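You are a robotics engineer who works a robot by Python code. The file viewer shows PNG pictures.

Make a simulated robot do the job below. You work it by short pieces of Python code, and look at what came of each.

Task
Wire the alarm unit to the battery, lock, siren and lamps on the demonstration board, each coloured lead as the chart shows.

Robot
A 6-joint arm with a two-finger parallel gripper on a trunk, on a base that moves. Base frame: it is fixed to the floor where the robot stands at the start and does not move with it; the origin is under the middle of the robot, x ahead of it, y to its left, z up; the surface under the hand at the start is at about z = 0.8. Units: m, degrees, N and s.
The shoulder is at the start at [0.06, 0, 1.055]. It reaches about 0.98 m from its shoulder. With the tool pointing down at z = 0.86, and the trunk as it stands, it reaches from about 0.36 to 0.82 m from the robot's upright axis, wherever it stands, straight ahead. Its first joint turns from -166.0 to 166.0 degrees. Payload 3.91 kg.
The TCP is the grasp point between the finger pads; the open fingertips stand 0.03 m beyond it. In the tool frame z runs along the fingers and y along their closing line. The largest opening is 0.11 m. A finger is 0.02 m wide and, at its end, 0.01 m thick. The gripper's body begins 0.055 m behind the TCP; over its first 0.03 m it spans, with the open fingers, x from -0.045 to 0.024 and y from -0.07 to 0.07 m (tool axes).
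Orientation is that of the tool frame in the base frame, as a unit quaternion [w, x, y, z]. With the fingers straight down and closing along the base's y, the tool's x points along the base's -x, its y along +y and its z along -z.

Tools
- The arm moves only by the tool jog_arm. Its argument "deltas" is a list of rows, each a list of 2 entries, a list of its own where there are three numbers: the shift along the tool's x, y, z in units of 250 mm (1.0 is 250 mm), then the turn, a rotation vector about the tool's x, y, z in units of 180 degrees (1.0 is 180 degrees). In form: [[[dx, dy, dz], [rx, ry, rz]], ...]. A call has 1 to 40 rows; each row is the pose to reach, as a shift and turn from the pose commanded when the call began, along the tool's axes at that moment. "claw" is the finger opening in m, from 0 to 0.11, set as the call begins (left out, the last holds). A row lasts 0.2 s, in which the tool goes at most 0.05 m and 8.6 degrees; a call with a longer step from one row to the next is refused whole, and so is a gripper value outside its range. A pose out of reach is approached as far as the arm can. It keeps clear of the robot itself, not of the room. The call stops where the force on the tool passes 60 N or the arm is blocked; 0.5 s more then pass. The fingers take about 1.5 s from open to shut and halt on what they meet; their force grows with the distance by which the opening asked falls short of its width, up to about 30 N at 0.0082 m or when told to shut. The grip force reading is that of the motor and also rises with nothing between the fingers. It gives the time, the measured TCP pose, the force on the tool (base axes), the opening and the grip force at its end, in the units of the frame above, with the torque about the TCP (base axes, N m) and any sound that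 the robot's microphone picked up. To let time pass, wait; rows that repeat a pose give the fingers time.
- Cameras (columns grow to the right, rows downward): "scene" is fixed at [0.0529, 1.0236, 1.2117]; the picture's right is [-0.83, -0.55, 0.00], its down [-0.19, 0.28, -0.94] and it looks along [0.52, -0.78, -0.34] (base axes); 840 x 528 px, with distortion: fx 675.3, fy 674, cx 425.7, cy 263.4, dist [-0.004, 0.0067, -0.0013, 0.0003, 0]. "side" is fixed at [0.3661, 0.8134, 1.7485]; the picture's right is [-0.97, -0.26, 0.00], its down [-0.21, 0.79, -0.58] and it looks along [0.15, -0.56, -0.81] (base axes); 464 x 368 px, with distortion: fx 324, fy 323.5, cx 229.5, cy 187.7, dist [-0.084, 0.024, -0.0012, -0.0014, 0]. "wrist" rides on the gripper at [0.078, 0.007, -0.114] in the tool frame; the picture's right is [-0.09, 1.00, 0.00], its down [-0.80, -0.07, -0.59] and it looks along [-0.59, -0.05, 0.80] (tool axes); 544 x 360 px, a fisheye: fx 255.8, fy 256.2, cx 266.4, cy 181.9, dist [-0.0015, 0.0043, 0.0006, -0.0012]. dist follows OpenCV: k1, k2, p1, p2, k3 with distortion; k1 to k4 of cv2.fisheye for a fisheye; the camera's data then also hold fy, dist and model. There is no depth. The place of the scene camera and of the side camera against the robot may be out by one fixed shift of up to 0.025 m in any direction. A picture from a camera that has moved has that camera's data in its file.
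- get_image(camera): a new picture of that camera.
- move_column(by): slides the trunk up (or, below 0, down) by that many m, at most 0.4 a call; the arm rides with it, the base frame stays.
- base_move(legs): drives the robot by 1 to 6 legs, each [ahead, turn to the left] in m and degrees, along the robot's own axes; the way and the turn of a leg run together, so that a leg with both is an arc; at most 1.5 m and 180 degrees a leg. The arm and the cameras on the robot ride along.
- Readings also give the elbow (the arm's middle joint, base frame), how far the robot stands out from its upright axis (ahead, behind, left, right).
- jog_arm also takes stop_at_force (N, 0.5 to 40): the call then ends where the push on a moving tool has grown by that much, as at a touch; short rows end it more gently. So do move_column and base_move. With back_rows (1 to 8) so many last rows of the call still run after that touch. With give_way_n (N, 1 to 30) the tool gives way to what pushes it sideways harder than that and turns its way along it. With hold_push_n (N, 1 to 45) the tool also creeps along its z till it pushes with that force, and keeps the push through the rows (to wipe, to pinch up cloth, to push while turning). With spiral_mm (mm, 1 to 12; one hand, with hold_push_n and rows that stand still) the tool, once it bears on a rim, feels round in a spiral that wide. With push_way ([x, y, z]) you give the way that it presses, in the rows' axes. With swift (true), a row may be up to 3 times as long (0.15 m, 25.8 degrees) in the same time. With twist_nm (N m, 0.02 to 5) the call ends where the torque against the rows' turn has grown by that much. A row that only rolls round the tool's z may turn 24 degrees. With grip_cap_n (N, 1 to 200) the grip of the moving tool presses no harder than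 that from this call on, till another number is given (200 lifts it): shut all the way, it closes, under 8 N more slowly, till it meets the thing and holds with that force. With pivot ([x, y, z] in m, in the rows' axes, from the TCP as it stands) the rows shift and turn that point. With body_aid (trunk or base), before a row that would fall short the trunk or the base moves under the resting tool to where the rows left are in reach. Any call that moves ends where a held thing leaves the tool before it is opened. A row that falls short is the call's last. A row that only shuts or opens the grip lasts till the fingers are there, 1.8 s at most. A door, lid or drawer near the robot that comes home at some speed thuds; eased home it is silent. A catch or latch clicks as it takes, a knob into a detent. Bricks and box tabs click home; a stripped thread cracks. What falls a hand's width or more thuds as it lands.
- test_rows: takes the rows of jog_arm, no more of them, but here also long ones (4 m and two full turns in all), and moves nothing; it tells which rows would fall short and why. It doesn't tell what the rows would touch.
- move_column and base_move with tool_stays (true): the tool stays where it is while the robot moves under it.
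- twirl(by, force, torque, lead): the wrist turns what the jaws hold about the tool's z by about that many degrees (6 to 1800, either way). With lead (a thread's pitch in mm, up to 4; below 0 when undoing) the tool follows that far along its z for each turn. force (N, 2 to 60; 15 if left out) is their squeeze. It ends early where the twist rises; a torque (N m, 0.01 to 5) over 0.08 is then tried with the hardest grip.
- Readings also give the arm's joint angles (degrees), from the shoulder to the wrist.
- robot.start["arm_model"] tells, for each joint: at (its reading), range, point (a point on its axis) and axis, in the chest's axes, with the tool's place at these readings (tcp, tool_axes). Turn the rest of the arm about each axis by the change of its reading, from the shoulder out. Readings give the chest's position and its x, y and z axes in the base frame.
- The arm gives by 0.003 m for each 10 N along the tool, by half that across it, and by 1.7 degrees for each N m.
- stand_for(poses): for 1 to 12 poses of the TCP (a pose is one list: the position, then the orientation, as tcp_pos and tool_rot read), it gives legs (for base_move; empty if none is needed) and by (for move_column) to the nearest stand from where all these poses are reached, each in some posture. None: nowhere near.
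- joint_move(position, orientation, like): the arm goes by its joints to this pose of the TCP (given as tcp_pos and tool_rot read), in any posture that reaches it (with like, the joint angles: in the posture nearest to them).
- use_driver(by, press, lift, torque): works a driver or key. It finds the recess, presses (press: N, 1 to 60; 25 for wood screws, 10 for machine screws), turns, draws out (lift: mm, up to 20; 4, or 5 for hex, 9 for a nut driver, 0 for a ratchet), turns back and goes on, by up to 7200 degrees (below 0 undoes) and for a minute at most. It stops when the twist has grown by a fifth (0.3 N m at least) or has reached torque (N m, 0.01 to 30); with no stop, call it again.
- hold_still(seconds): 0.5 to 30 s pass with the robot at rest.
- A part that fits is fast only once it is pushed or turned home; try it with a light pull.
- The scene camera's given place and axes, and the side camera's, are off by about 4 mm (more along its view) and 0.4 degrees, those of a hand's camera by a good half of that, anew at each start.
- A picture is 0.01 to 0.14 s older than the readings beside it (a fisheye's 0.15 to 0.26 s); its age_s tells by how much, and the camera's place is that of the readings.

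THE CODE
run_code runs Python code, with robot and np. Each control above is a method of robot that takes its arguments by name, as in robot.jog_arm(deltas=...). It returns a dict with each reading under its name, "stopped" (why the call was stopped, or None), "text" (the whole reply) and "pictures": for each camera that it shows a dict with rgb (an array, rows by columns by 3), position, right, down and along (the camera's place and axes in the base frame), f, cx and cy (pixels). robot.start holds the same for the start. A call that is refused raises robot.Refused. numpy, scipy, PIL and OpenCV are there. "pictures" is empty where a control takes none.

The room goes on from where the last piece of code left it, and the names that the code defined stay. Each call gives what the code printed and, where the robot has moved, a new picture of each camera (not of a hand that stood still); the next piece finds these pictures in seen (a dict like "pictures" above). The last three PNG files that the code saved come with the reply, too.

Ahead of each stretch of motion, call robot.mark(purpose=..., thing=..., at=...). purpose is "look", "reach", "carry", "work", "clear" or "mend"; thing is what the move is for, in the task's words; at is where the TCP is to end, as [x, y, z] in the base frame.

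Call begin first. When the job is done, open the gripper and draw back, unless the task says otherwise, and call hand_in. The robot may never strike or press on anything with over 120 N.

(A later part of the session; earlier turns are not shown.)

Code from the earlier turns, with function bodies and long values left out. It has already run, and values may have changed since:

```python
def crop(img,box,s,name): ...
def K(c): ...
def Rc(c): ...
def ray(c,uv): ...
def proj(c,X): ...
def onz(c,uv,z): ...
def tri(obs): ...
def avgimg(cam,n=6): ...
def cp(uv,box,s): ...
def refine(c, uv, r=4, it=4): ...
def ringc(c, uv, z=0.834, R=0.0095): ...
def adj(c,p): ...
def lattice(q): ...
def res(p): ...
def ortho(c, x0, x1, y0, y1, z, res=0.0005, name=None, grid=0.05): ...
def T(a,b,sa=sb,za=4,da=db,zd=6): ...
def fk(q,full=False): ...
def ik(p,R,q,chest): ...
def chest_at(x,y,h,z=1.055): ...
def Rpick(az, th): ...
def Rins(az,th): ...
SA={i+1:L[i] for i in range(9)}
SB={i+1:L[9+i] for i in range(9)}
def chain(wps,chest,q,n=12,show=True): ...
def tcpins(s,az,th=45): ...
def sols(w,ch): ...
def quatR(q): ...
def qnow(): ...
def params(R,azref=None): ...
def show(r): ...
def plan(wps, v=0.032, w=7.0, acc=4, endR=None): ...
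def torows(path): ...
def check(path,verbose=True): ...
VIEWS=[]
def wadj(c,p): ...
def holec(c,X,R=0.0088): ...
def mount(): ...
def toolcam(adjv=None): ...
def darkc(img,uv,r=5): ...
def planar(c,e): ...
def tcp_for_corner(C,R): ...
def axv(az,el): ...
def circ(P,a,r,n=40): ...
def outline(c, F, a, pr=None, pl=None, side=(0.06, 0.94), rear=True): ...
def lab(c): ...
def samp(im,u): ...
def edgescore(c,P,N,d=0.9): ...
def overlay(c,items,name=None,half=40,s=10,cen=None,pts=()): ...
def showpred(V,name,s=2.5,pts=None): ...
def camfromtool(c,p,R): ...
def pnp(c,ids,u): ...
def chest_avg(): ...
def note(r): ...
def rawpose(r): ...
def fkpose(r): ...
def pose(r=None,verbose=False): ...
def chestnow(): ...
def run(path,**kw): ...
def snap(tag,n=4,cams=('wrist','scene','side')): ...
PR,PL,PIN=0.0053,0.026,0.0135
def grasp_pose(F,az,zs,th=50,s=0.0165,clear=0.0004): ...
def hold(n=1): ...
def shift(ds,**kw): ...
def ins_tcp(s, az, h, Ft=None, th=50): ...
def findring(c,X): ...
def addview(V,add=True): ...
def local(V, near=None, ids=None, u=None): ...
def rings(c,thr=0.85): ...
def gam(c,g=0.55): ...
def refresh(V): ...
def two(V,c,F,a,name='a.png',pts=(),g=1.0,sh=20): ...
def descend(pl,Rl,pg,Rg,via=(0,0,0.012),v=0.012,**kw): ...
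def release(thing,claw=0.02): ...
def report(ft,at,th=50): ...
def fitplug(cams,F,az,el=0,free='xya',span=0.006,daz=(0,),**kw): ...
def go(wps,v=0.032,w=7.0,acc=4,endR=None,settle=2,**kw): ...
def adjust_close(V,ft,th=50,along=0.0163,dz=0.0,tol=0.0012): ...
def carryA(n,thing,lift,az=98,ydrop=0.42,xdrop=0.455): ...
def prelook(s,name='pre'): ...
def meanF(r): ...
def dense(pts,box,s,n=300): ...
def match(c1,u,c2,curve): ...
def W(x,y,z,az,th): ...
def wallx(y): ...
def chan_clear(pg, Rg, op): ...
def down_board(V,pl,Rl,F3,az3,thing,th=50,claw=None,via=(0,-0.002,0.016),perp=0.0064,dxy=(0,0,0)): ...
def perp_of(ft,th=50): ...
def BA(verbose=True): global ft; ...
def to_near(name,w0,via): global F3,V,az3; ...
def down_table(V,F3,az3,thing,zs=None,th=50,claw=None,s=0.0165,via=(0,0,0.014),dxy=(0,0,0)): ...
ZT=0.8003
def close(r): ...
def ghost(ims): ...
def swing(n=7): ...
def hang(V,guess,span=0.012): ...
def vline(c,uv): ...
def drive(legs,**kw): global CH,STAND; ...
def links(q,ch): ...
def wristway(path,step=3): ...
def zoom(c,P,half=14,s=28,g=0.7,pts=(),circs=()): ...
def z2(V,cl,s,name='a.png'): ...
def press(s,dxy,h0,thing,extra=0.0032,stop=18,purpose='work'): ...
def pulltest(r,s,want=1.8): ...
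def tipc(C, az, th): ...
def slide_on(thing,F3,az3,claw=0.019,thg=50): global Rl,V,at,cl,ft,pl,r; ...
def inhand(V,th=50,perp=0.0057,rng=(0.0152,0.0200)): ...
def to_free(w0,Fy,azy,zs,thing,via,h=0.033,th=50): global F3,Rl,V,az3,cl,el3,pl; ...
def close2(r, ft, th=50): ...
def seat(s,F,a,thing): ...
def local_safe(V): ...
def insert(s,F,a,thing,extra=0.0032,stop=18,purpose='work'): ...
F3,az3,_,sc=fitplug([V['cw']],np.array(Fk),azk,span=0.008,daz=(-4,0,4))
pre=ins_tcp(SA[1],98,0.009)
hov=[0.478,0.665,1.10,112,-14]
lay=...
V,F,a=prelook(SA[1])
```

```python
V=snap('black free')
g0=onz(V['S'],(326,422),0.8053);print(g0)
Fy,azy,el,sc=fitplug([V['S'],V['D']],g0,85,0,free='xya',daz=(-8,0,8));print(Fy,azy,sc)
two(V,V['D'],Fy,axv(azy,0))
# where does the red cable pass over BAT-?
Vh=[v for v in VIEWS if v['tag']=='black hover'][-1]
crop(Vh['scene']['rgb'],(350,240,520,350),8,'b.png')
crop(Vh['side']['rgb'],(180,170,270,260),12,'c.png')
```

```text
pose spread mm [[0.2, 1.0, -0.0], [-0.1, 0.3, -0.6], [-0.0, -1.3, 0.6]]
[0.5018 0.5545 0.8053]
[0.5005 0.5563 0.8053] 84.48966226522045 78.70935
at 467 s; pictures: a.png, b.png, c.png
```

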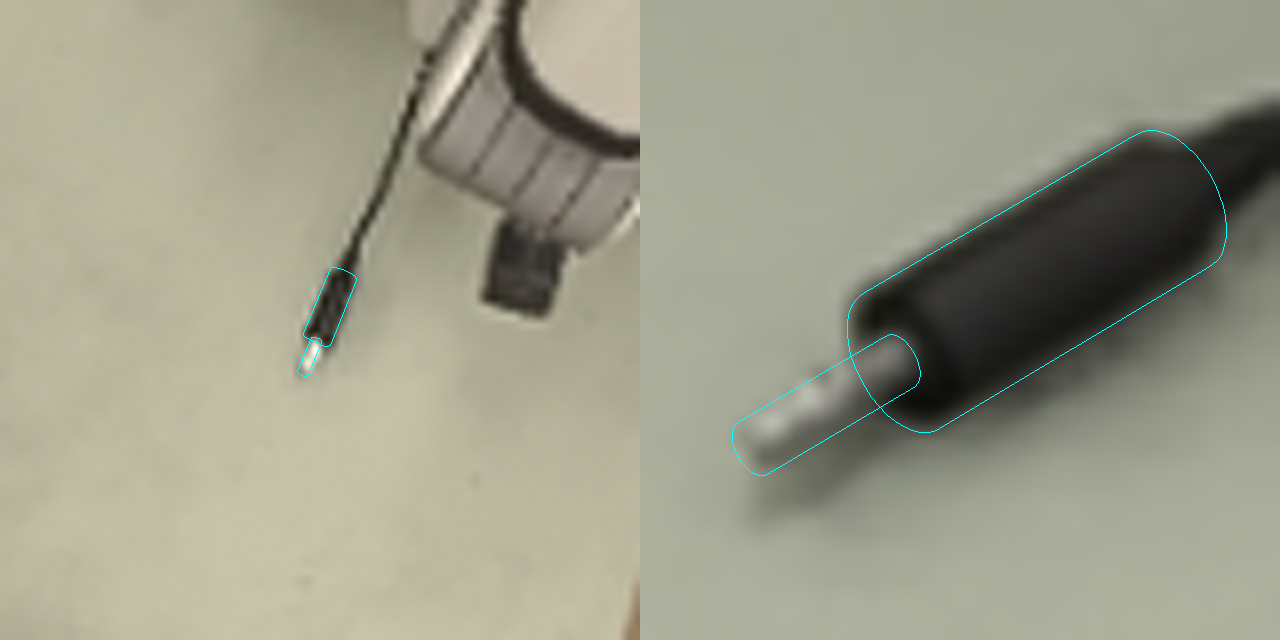

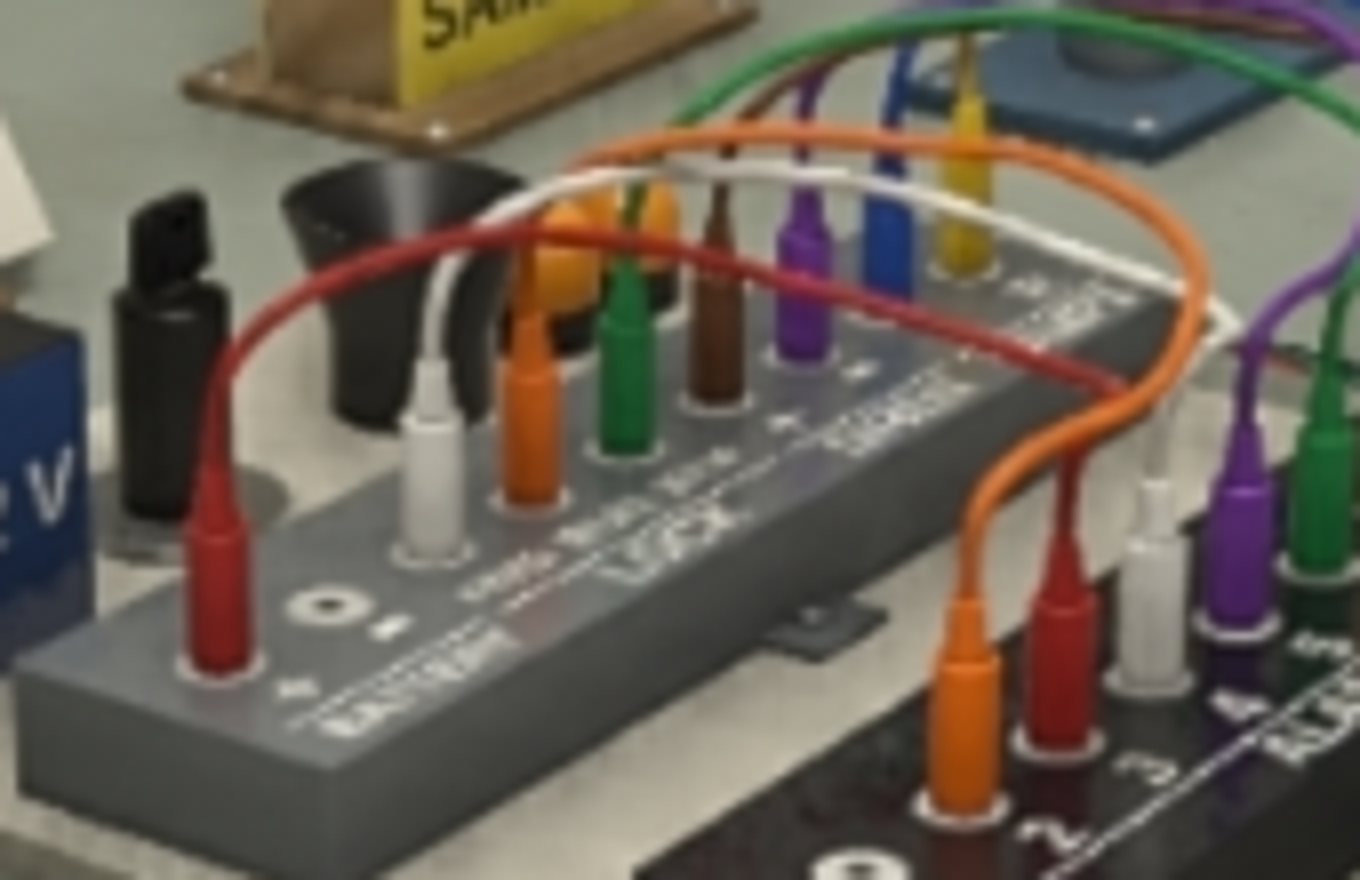

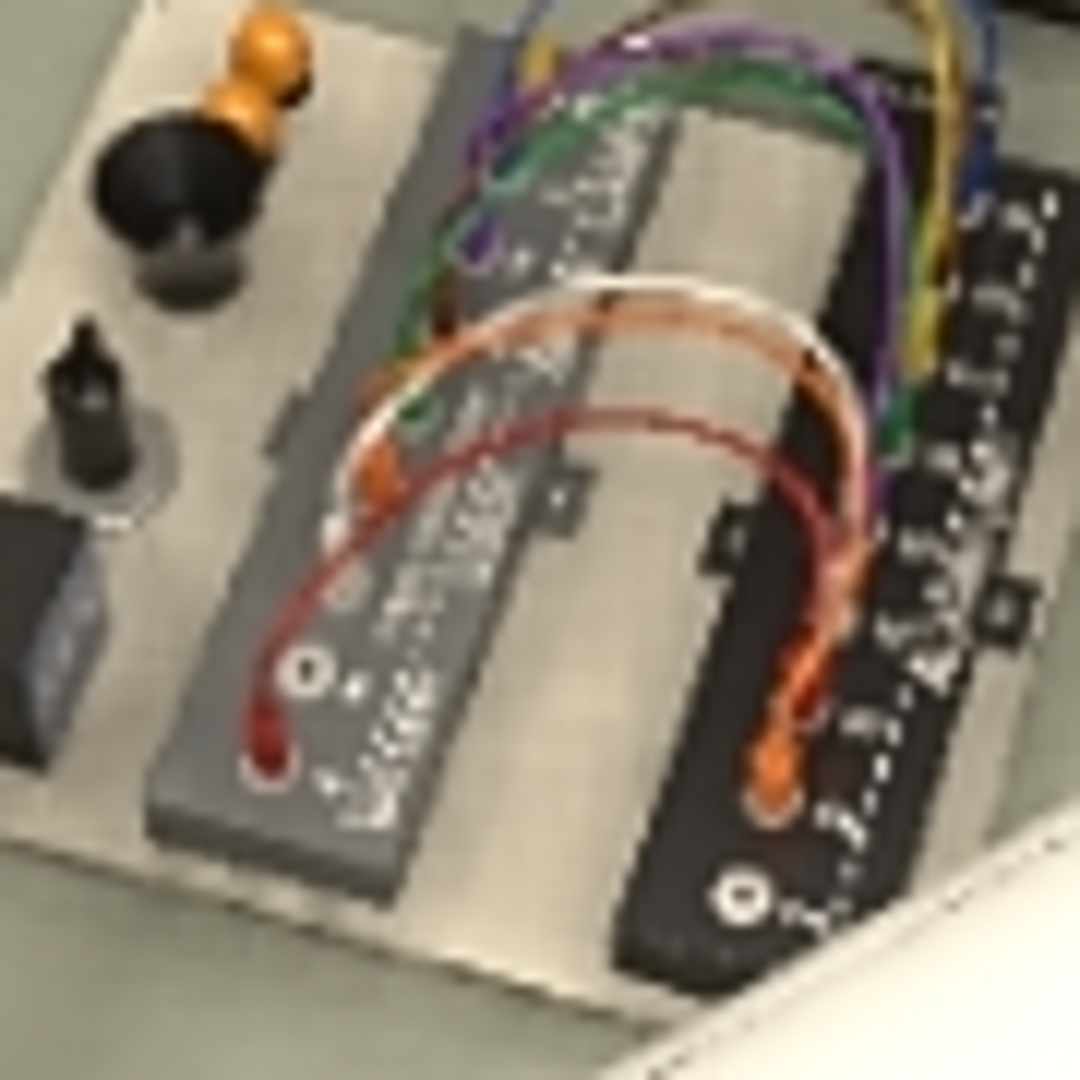

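```python
w0=release('black lead',claw=0.02);print(w0)
out=to_free(w0,Fy+[-0.0008,0.002,0],85,ZT,'black lead',[[0.462,0.492,0.937,92,-10]],th=50)
```

```text
t 467.9 stop None tcp [0.4402 0.3981 0.8689] az,th [ 98. -40.] F [0.0, 0.7, 0.3] M [0.01, -0.03, -0.03] open 0.0194 0.0 q [ 83.2  33.4 129.5 -61.4  46.  155.7]
   > joints allow a turn about the tool's z of: [10.0, -320.0]
[  0.436    0.43     0.9072  98.0161 -38.0031]
rows 21 end q [107.  41. 122.  75.  52.  23.] min|J5| 35.0 max dq [ 3.  4.  2. 11.  4. 11.] bad [] err 0.0
t 472.2 stop None tcp [0.4954 0.5195 0.8602] az,th [85.3 49.8] F [0.1, 0.3, 0.1] M [-0.01, 0.03, -0.01] open 0.0194 0.1 q [107.   40.7 121.8  75.6  52.   22. ]
   > mean force: [0.06, -0.4, 0.01]
   > joints allow a turn about the tool's z of: [150.0, -190.0]
pose spread mm [[0.3, 1.4, 0.1], [-0.4, -0.1, -0.1], [0.1, -1.3, -0.0]]
flat fit [0.499  0.5587 0.8053] 85.25629691233576
free fit [0.499  0.5579 0.8069] 85.17540088101013 0.25451336949570424
at 472 s; pictures: scene, wrist, side, a.png, c.png, b.png
```

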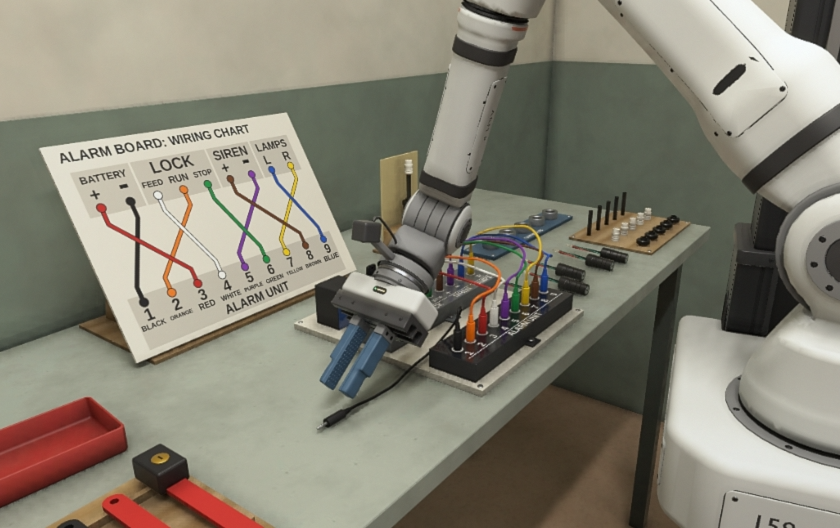

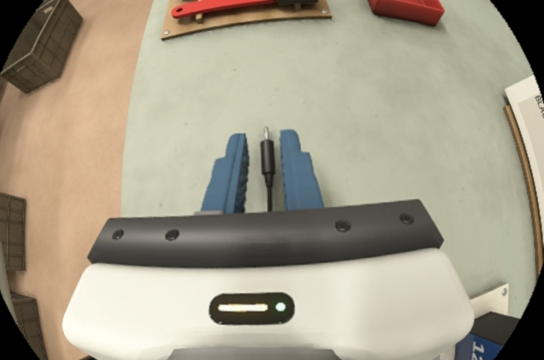

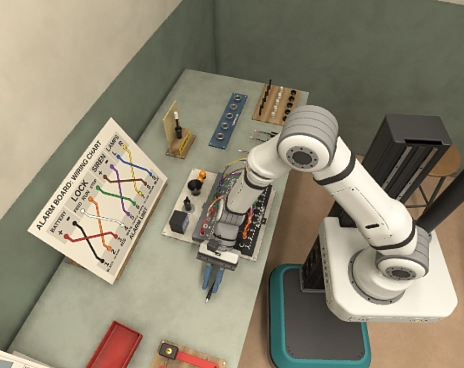

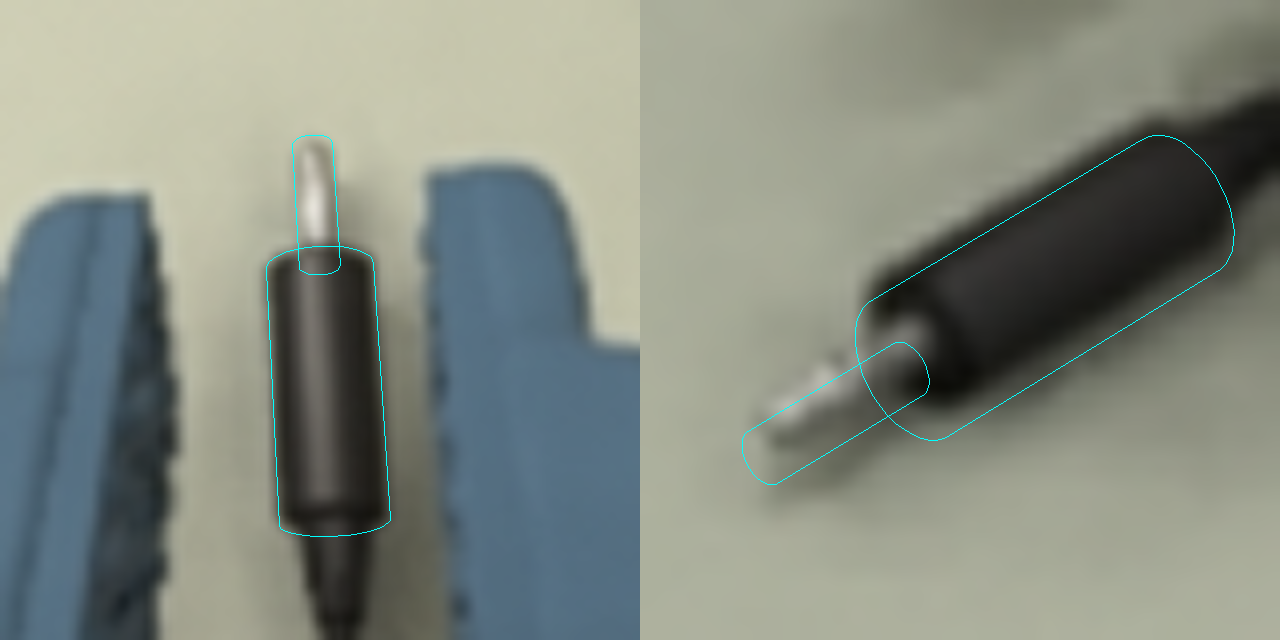

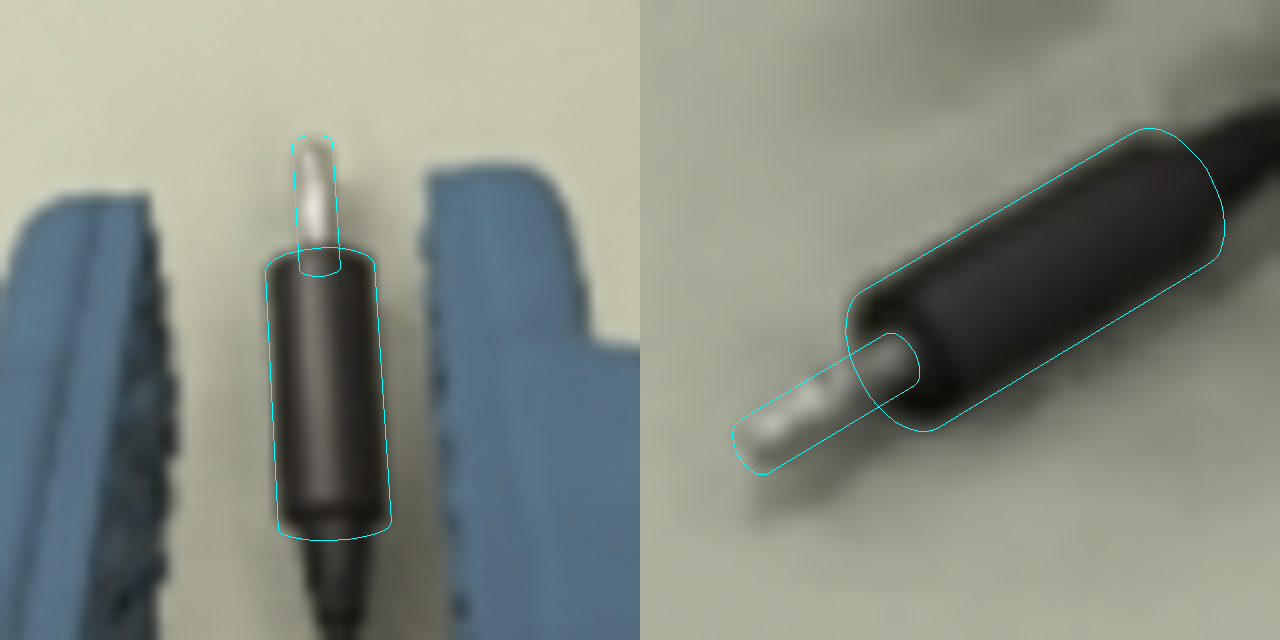

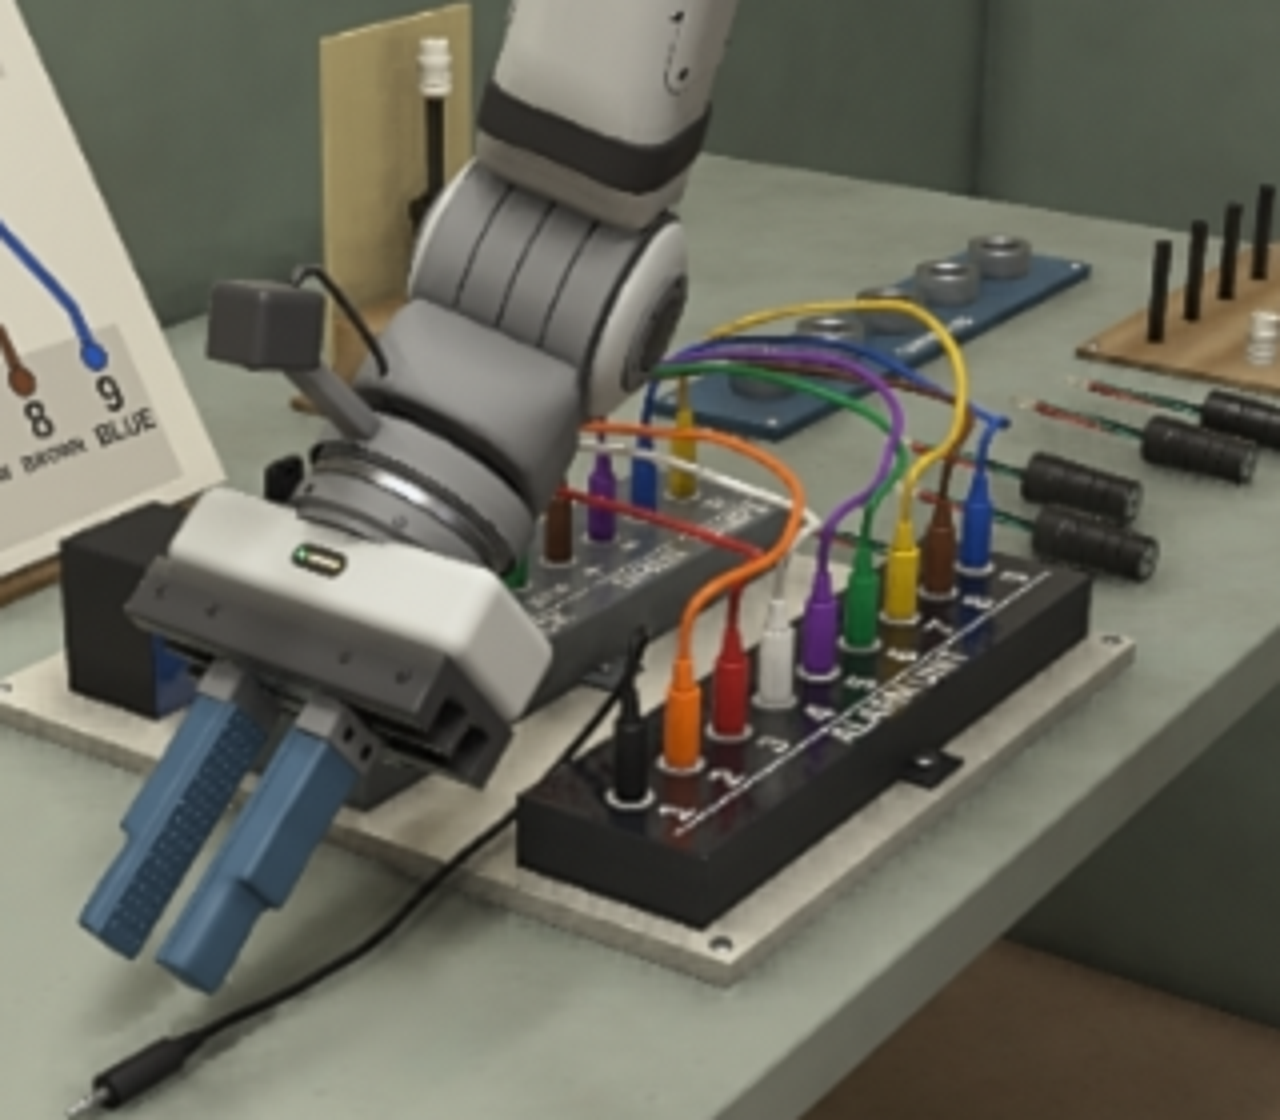

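```python
V,ft,at,r=down_table(V,F3,az3,'black lead',th=50,s=0.0172)
```

```text
t 473.7 stop None tcp [0.4952 0.5245 0.8278] az,th [85.4 50.2] F [-0.4, -0.8, -0.5] M [0.01, 0.03, -0.02] open 0.0194 0.0 q [106.4  45.4 120.6  78.7  51.5  18. ]
   > mean force: [0.22, -0.1, 0.06]
   > joints allow a turn about the tool's z of: [150.0, -190.0]
pose spread mm [[1.0, -0.2, -1.0], [-0.1, 0.5, 0.3], [-0.9, -0.3, 0.7]]
in tool [0.0041 0.0014 0.0401] [0.6398 0.01   0.7685] along 16.8 perp 4.3
target [0.4962 0.5251 0.8272] got [0.4952 0.5245 0.8278]
at 474 s; pictures: scene, wrist, side, c.png
```

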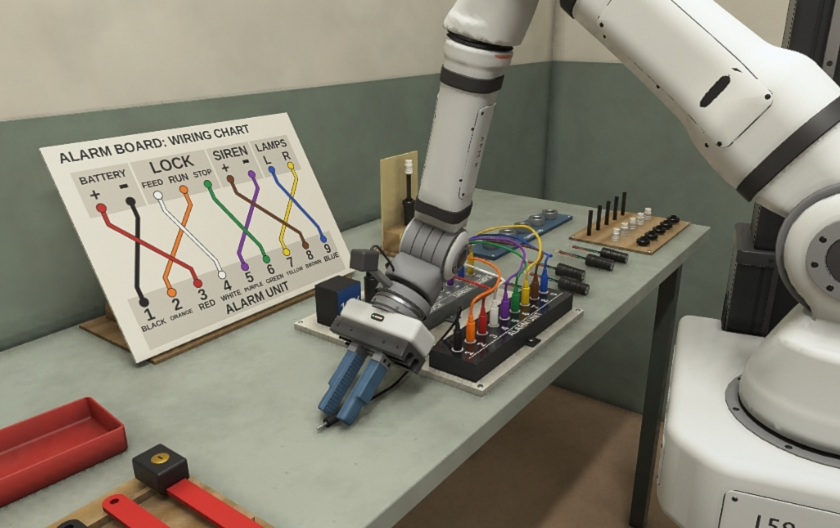

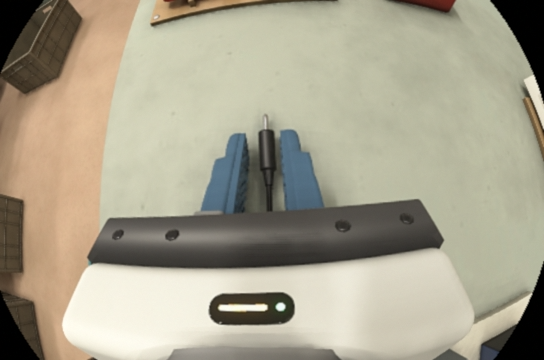

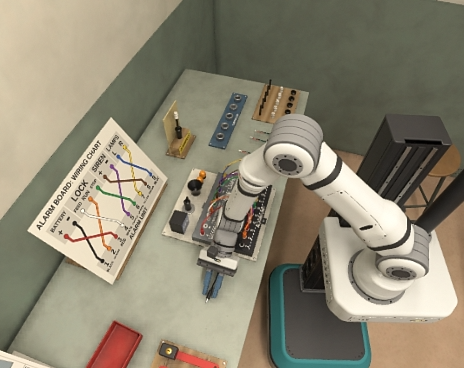

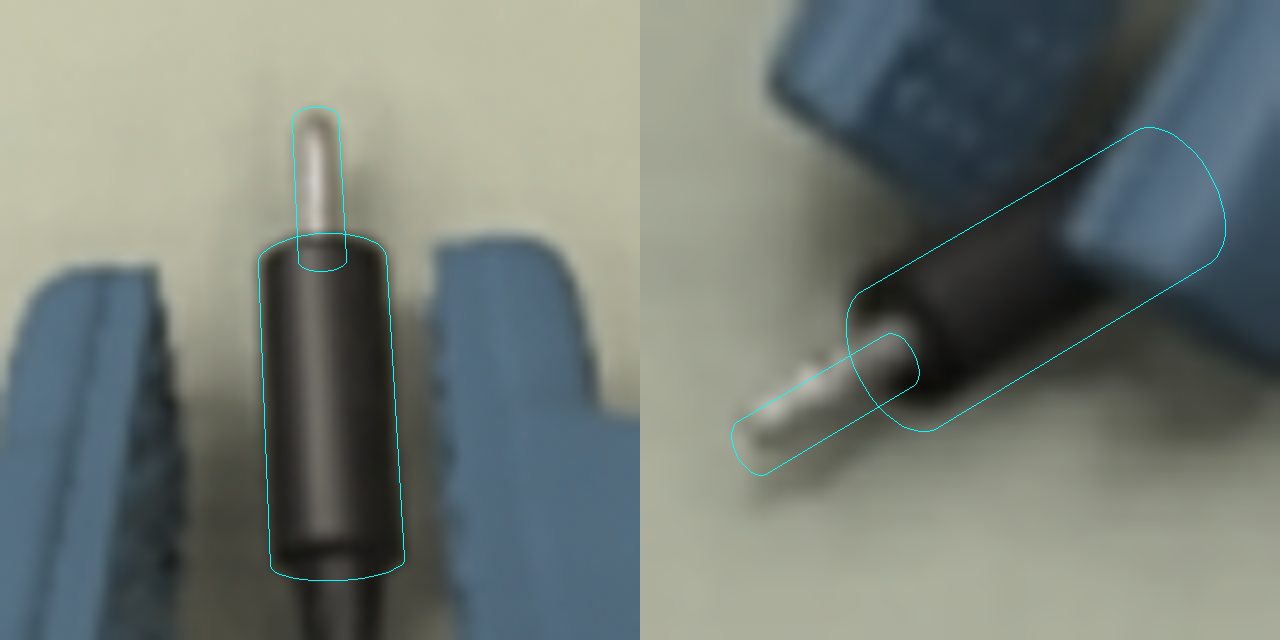

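```python
Vg=close2(r,ft)
Ft,At,tc=inhand(Vg,perp=0.0056)
p,R=Vg['pose'];two(Vg,Vg['cw'],p+R@Ft,R@At,name='c.png')
# red cable in 3D
Ps=np.array([(217,480),(222,400),(250,335),(320,285),(400,252),(520,235),(650,245),(800,280),(950,325),(1100,380)])/8+[350,240]
Pd=np.array([(265,710),(270,660),(300,610),(345,555),(400,500),(470,450),(550,420),(630,412),(700,430),(770,465),(815,510),(825,560)])/12+[180,170]
from scipy.interpolate import interp1d
fd=interp1d(np.arange(len(Pd)),Pd-0.5,axis=0);D=fd(np.linspace(0,len(Pd)-1,300))
red=[]
for u in Ps-0.5:
    best=None
    for z in np.arange(0.85,0.94,0.0002):
        X=onz(Vh['S'],u,z);d=np.linalg.norm(D-proj(Vh['D'],X[None])[0],axis=1).min()
        if best is None or d<best[0]:best=(d,X)
    red.append(best[1]);print(np.round(best[1],4),round(best[0],2))
red=np.array(red)
```

```text
t 474.9 stop None tcp [0.4963 0.5242 0.8271] az,th [85.1 50.3] F [0.2, 0.2, 2.5] M [0.06, -0.02, 0.0] open 0.0095 30.4 q [106.4  45.4 120.6  79.1  51.5  17.8]
   > mean force: [0.09, 1.19, 2.66]
   > joints allow a turn about the tool's z of: [150.0, -190.0]
pose spread mm [[0.4, 0.3, -0.6], [-0.2, 0.9, 1.4], [-0.2, -1.1, -0.8]]
in tool [ 0.0044 -0.0002  0.0385] [0.6428 0.     0.766 ] along 15.8 perp 5.6
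[0.5698 0.3727 0.8714] 0.04
[0.5679 0.3731 0.8864] 0.06
[0.5662 0.3673 0.8964] 0.05
[0.5612 0.3545 0.9022] 0.05
[0.5549 0.3406 0.905 ] 0.01
[0.5452 0.3193 0.9034] 0.08
[0.533  0.2979 0.8974] 0.01
[0.5146 0.2784 0.8886] 0.07
[0.49   0.2688 0.8824] 0.03
[0.4547 0.2794 0.8836] 0.03
at 475 s; pictures: scene, wrist, side, c.png
```

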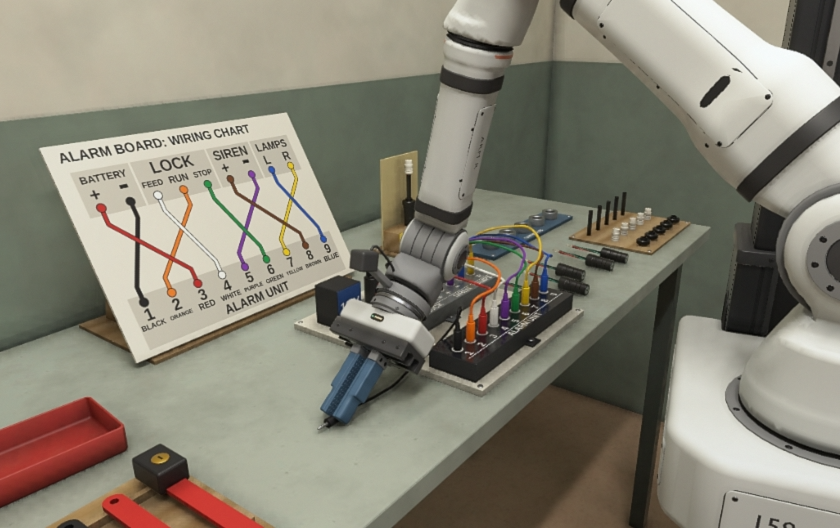

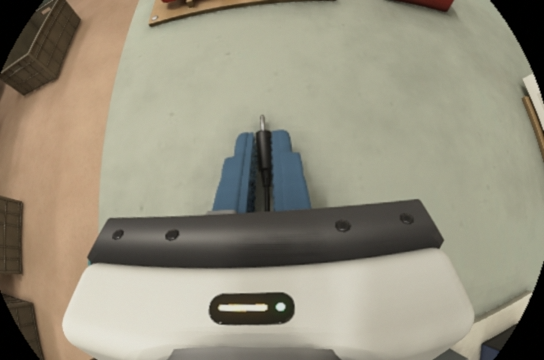

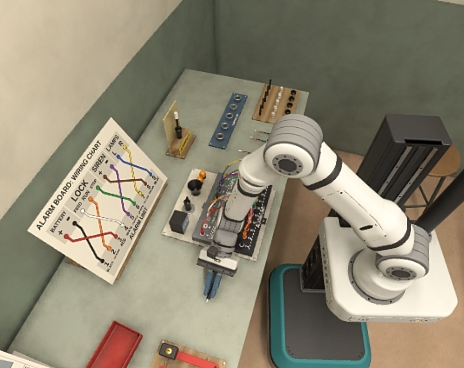

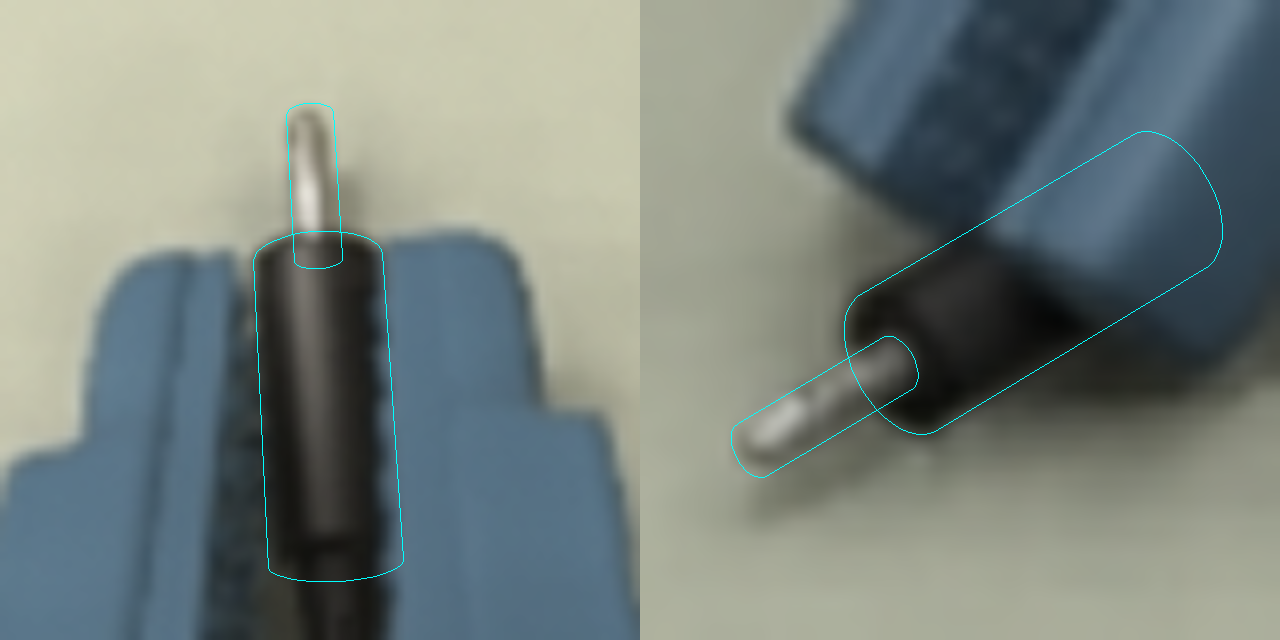

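```python
crop(Vh['scene']['rgb'],(260,90,400,340),4,'a.png')
crop(Vh['side']['rgb'],(20,110,220,290),6,'b.png')
```

```text
at 475 s; pictures: a.png, b.png
```

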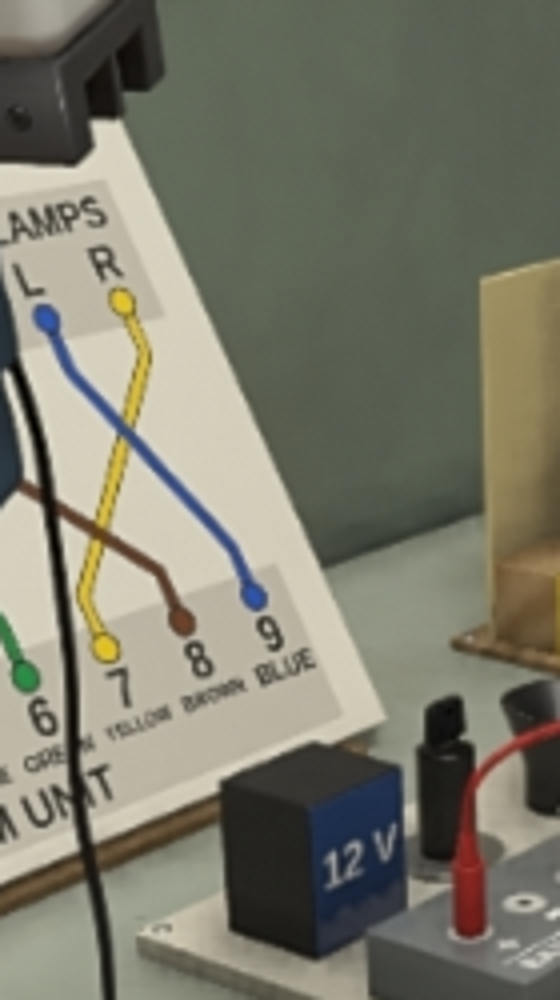

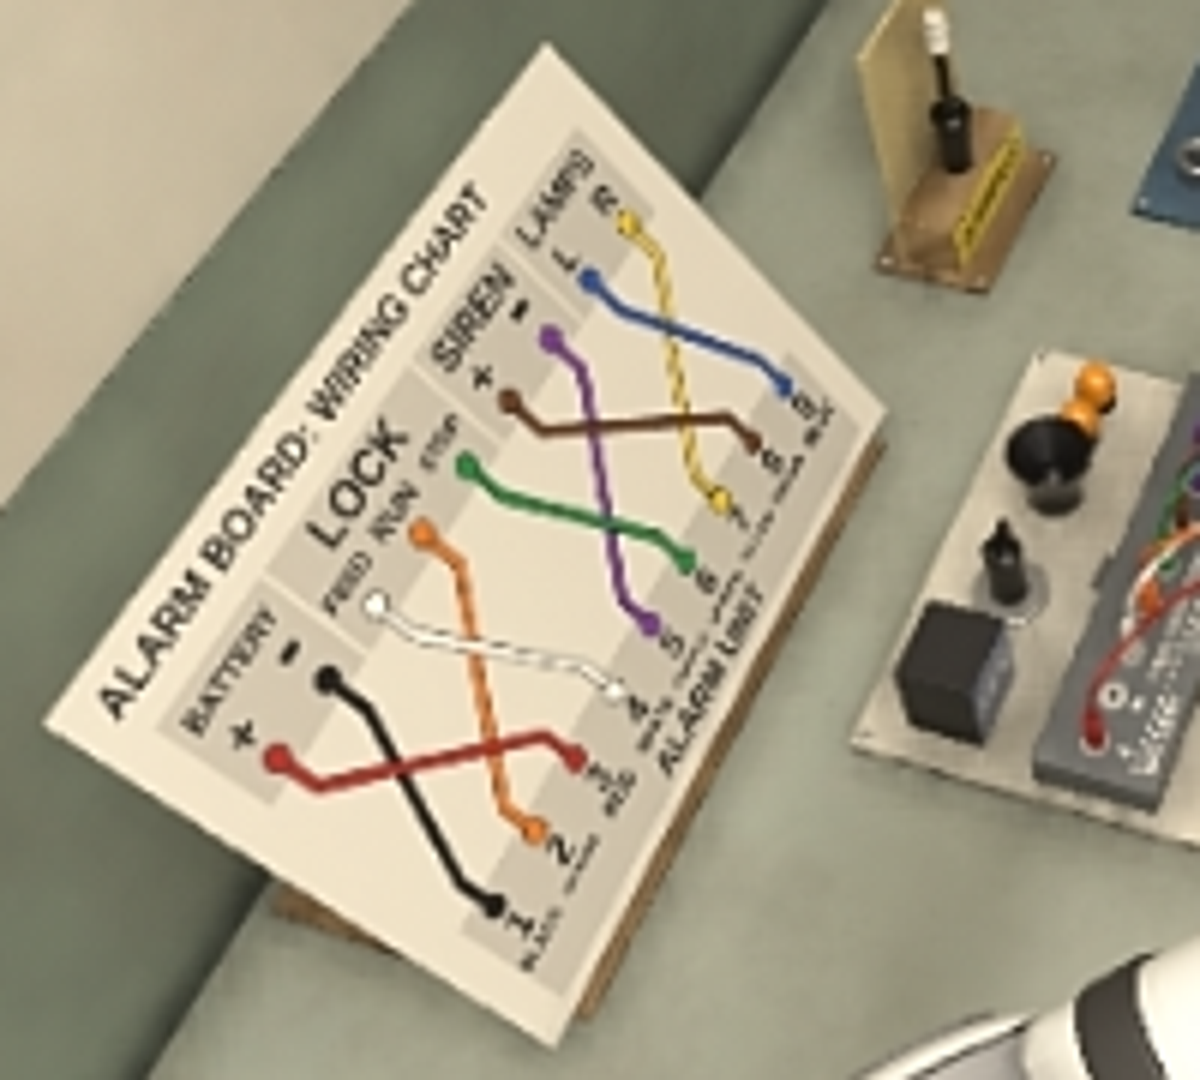

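```python
S_,D_=Vh['S'],Vh['D']
dd=lambda x,y:np.array([x,y])/6+[20,110]-0.5
C=[]
for us,ud in [((355.6,269),dd(886,411)),((288,112.5),dd(547,42)),((39.5,148),dd(44,722)),((135,362),dd(555,1047))]:
    X,e=tri([(S_,np.array(us)),(D_,ud)]);C.append(X);print(np.round(X,3),e)
C=np.array(C)
g=np.linspace(0,1,60)
chart=np.array([(1-s)*((1-t)*C[0]+t*C[1])+s*((1-t)*C[3]+t*C[2]) for s in g for t in g])
ss=lambda x,y:np.array([x,y])/4+[260,90]-0.5
B=[]
for us,ud in [(ss(220,777),dd(897,680)),(ss(308,806),dd(978,702)),(ss(402,768),dd(1008,618)),(ss(315,742),dd(930,602))]:
    X,e=tri([(S_,us),(D_,ud)]);B.append(X);print('bat',np.round(X,3),e)
B=np.array(B);bat=np.array([(1-s)*((1-t)*B[0]+t*B[1])+s*((1-t)*B[3]+t*B[2]) for s in g[::4] for t in g[::4]])
def clear(path):
    q=qnow();ch=chestnow();out=[]
    for i,(p,R) in enumerate(path):
        q,e=ik(p,R,q,ch);pts,axs=links(q,ch)
        camc=p+R@np.array([0.09,0.008,-0.127])
        body=np.array([p+R@np.array([x,y,z]) for x in(-0.045,0.03) for y in np.linspace(-0.07,0.07,9) for z in(-0.055,-0.11)])
        d=lambda A,Bp:np.linalg.norm(np.atleast_2d(A)[:,None]-Bp[None],axis=2).min()
        F=p+R@Ft;tip=F+R@At*PIN;boot=F-R@At*0.04
        print(i,'tip',np.round(tip,3),'cam-chart',round(d(camc,chart),3),'cam-bat',round(d(camc,bat),3),'wrist-chart',round(d(pts[4],chart),3),'body-bat',round(d(body,bat),3),'body-chart',round(d(body,chart),3),'span',round(np.linalg.norm(boot-(SA[1]+[0,0,0.04])),3),'tip-red',round(d(np.array([tip,F,boot]),red),3))
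azb=14;pre=ins_tcp(SB[2],azb,0.009);p=pose()[0]
wps=[np.r_[p+(0,-0.008,0.04),85,48],[0.535,0.485,0.945,72,10],[0.59,0.45,0.972,46,-25],[0.612,0.40,0.958,azb+8,-38],pre+[0.02,0.006,0.022,0,0],pre]
path=plan(wps,v=0.028);check(path);clear(path+[(pre[:3]-[0,0,0.024],Rpick(*pre[3:]))])
```

```text
[0.768 0.177 0.813] [array([ 0.3, -0.1]), array([-0.1,  0.1])]
[0.92  0.165 1.069] [array([-0.6,  0.1]), array([ 0.3, -0.1])]
[0.938 0.586 1.069] [array([-0.2, -0. ]), array([ 0.1, -0. ])]
[0.788 0.594 0.812] [array([ 0.9, -0.2]), array([-0.3,  0.3])]
bat [0.673 0.381 0.874] [array([-0.2,  0. ]), array([ 0.1, -0. ])]
bat [0.629 0.383 0.874] [array([ 0.8, -0.2]), array([-0.3,  0.2])]
bat [0.632 0.329 0.87 ] [array([ 0.9, -0.2]), array([-0.3,  0.2])]
bat [0.674 0.33  0.87 ] [array([-0.2,  0. ]), array([ 0.1, -0. ])]
rows 26 end q [104.  57.  70. -10.  92. 167.] min|J5| 36.0 max dq [ 2.  5.  5. 11.  6. 14.] bad [] err 0.0
0 tip [0.5   0.569 0.811] cam-chart 0.329 cam-bat 0.197 wrist-chart 0.331 body-bat 0.078 body-chart 0.222 span 0.163 tip-red 0.172
1 tip [0.5   0.566 0.824] cam-chart 0.336 cam-bat 0.205 wrist-chart 0.338 body-bat 0.078 body-chart 0.223 span 0.155 tip-red 0.166
2 tip [0.5   0.561 0.844] cam-chart 0.347 cam-bat 0.218 wrist-chart 0.35 body-bat 0.083 body-chart 0.228 span 0.145 tip-red 0.157
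3 tip [0.504 0.552 0.863] cam-chart 0.357 cam-bat 0.236 wrist-chart 0.367 body-bat 0.089 body-chart 0.235 span 0.135 tip-red 0.145
4 tip [0.51  0.544 0.874] cam-chart 0.36 cam-bat 0.25 wrist-chart 0.38 body-bat 0.093 body-chart 0.241 span 0.131 tip-red 0.136
5 tip [0.517 0.536 0.881] cam-chart 0.358 cam-bat 0.26 wrist-chart 0.388 body-bat 0.1 body-chart 0.247 span 0.13 tip-red 0.128
6 tip [0.524 0.528 0.887] cam-chart 0.354 cam-bat 0.267 wrist-chart 0.393 body-bat 0.108 body-chart 0.251 span 0.131 tip-red 0.122
7 tip [0.531 0.52  0.892] cam-chart 0.346 cam-bat 0.272 wrist-chart 0.395 body-bat 0.116 body-chart 0.255 span 0.133 tip-red 0.118
8 tip [0.538 0.511 0.897] cam-chart 0.337 cam-bat 0.275 wrist-chart 0.393 body-bat 0.125 body-chart 0.251 span 0.136 tip-red 0.114
9 tip [0.545 0.501 0.901] cam-chart 0.324 cam-bat 0.276 wrist-chart 0.389 body-bat 0.133 body-chart 0.245 span 0.139 tip-red 0.11
10 tip [0.552 0.492 0.905] cam-chart 0.31 cam-bat 0.274 wrist-chart 0.381 body-bat 0.141 body-chart 0.238 span 0.144 tip-red 0.107
11 tip [0.559 0.483 0.909] cam-chart 0.293 cam-bat 0.272 wrist-chart 0.37 body-bat 0.148 body-chart 0.231 span 0.15 tip-red 0.106
12 tip [0.565 0.475 0.913] cam-chart 0.274 cam-bat 0.268 wrist-chart 0.356 body-bat 0.154 body-chart 0.222 span 0.156 tip-red 0.103
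13 tip [0.572 0.466 0.917] cam-chart 0.254 cam-bat 0.263 wrist-chart 0.339 body-bat 0.16 body-chart 0.213 span 0.162 tip-red 0.098
14 tip [0.577 0.457 0.92 ] cam-chart 0.233 cam-bat 0.256 wrist-chart 0.321 body-bat 0.157 body-chart 0.204 span 0.168 tip-red 0.091
15 tip [0.582 0.448 0.922] cam-chart 0.212 cam-bat 0.245 wrist-chart 0.3 body-bat 0.15 body-chart 0.194 span 0.173 tip-red 0.084
16 tip [0.586 0.438 0.922] cam-chart 0.191 cam-bat 0.231 wrist-chart 0.279 body-bat 0.142 body-chart 0.186 span 0.175 tip-red 0.077
17 tip [0.589 0.428 0.921] cam-chart 0.17 cam-bat 0.215 wrist-chart 0.257 body-bat 0.133 body-chart 0.177 span 0.177 tip-red 0.069
18 tip [0.592 0.418 0.919] cam-chart 0.151 cam-bat 0.199 wrist-chart 0.235 body-bat 0.125 body-chart 0.17 span 0.178 tip-red 0.061
19 tip [0.594 0.406 0.916] cam-chart 0.133 cam-bat 0.181 wrist-chart 0.215 body-bat 0.117 body-chart 0.162 span 0.178 tip-red 0.051
20 tip [0.593 0.388 0.909] cam-chart 0.117 cam-bat 0.161 wrist-chart 0.197 body-bat 0.106 body-chart 0.154 span 0.173 tip-red 0.036
21 tip [0.592 0.369 0.894] cam-chart 0.104 cam-bat 0.139 wrist-chart 0.182 body-bat 0.09 body-chart 0.145 span 0.166 tip-red 0.025
22 tip [0.59  0.353 0.875] cam-chart 0.092 cam-bat 0.122 wrist-chart 0.169 body-bat 0.071 body-chart 0.136 span 0.16 tip-red 0.029
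23 tip [0.584 0.345 0.858] cam-chart 0.088 cam-bat 0.106 wrist-chart 0.165 body-bat 0.053 body-chart 0.132 span 0.15 tip-red 0.027
24 tip [0.574 0.343 0.849] cam-chart 0.092 cam-bat 0.092 wrist-chart 0.169 body-bat 0.044 body-chart 0.137 span 0.139 tip-red 0.017
25 tip [0.57  0.342 0.846] cam-chart 0.094 cam-bat 0.087 wrist-chart 0.171 body-bat 0.041 body-chart 0.138 span 0.135 tip-red 0.015
26 tip [0.57  0.342 0.822] cam-chart 0.081 cam-bat 0.073 wrist-chart 0.159 body-bat 0.017 body-chart 0.126 span 0.133 tip-red 0.03
at 475 s; pictures: none, as the robot has not moved
```

```python
azb=13.5;pre=ins_tcp(SB[2],azb,0.009);p=pose()[0]
wps=[np.r_[p+(0,-0.008,0.04),85,48],[0.535,0.485,0.945,72,10],[0.59,0.45,0.972,46,-25],[0.612,0.40,0.958,azb+8,-38],pre+[0.02,0.006,0.022,0,0],pre]
robot.mark(purpose='carry',thing='black lead',at=pre[:3].tolist())
r=go(wps,v=0.026,acc=5)
V=snap('pre B2')
try:
    pl,Rl,cl=local(V)
except Exception as e:
    print('no rings',e);pl,Rl=V['pose'];cl=V['cw']
F=pl+Rl@Ft;a=Rl@At;s=SB[2]
print('socket-tip mm',np.round((s-F-a*PIN)*1000,1),a)
two(V,cl,F,a,pts=[s],g=0.7);crop(V['scene']['rgb'],(300,200,560,400),5,'b.png')
z2(V,cl,s+[0,0,0.006],'c.png')
```

```text
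rows 29 end q [104.  57.  70. -10.  92. 168.] min|J5| 36.0 max dq [ 2.  4.  5. 12.  6. 14.] bad [] err 0.0
t 480.8 stop None tcp [0.5904 0.3473 0.8915] az,th [ 13.5 -39.8] F [-0.1, 0.0, -0.3] M [0.02, -0.01, 0.03] open 0.0095 30.3 q [104.   56.7  70.6  -9.9  91.5 167.6]
   > mean force: [-0.53, -0.34, 0.01]
   > joints allow a turn about the tool's z of: [0.0, -340.0]
pose spread mm [[0.4, 1.0, -1.4], [-0.2, 0.0, 0.6], [-0.2, -1.1, 0.8]]
local corr mm [-0.14 -0.37  0.34] deg [-0.01  0.01  0.  ] n 1 res 0.02
socket-tip mm [ 0.4  0.2 -9.4] [ 0.0021  0.0026 -1.    ]
at 481 s; pictures: scene, wrist, side, a.png, b.png, c.png
```

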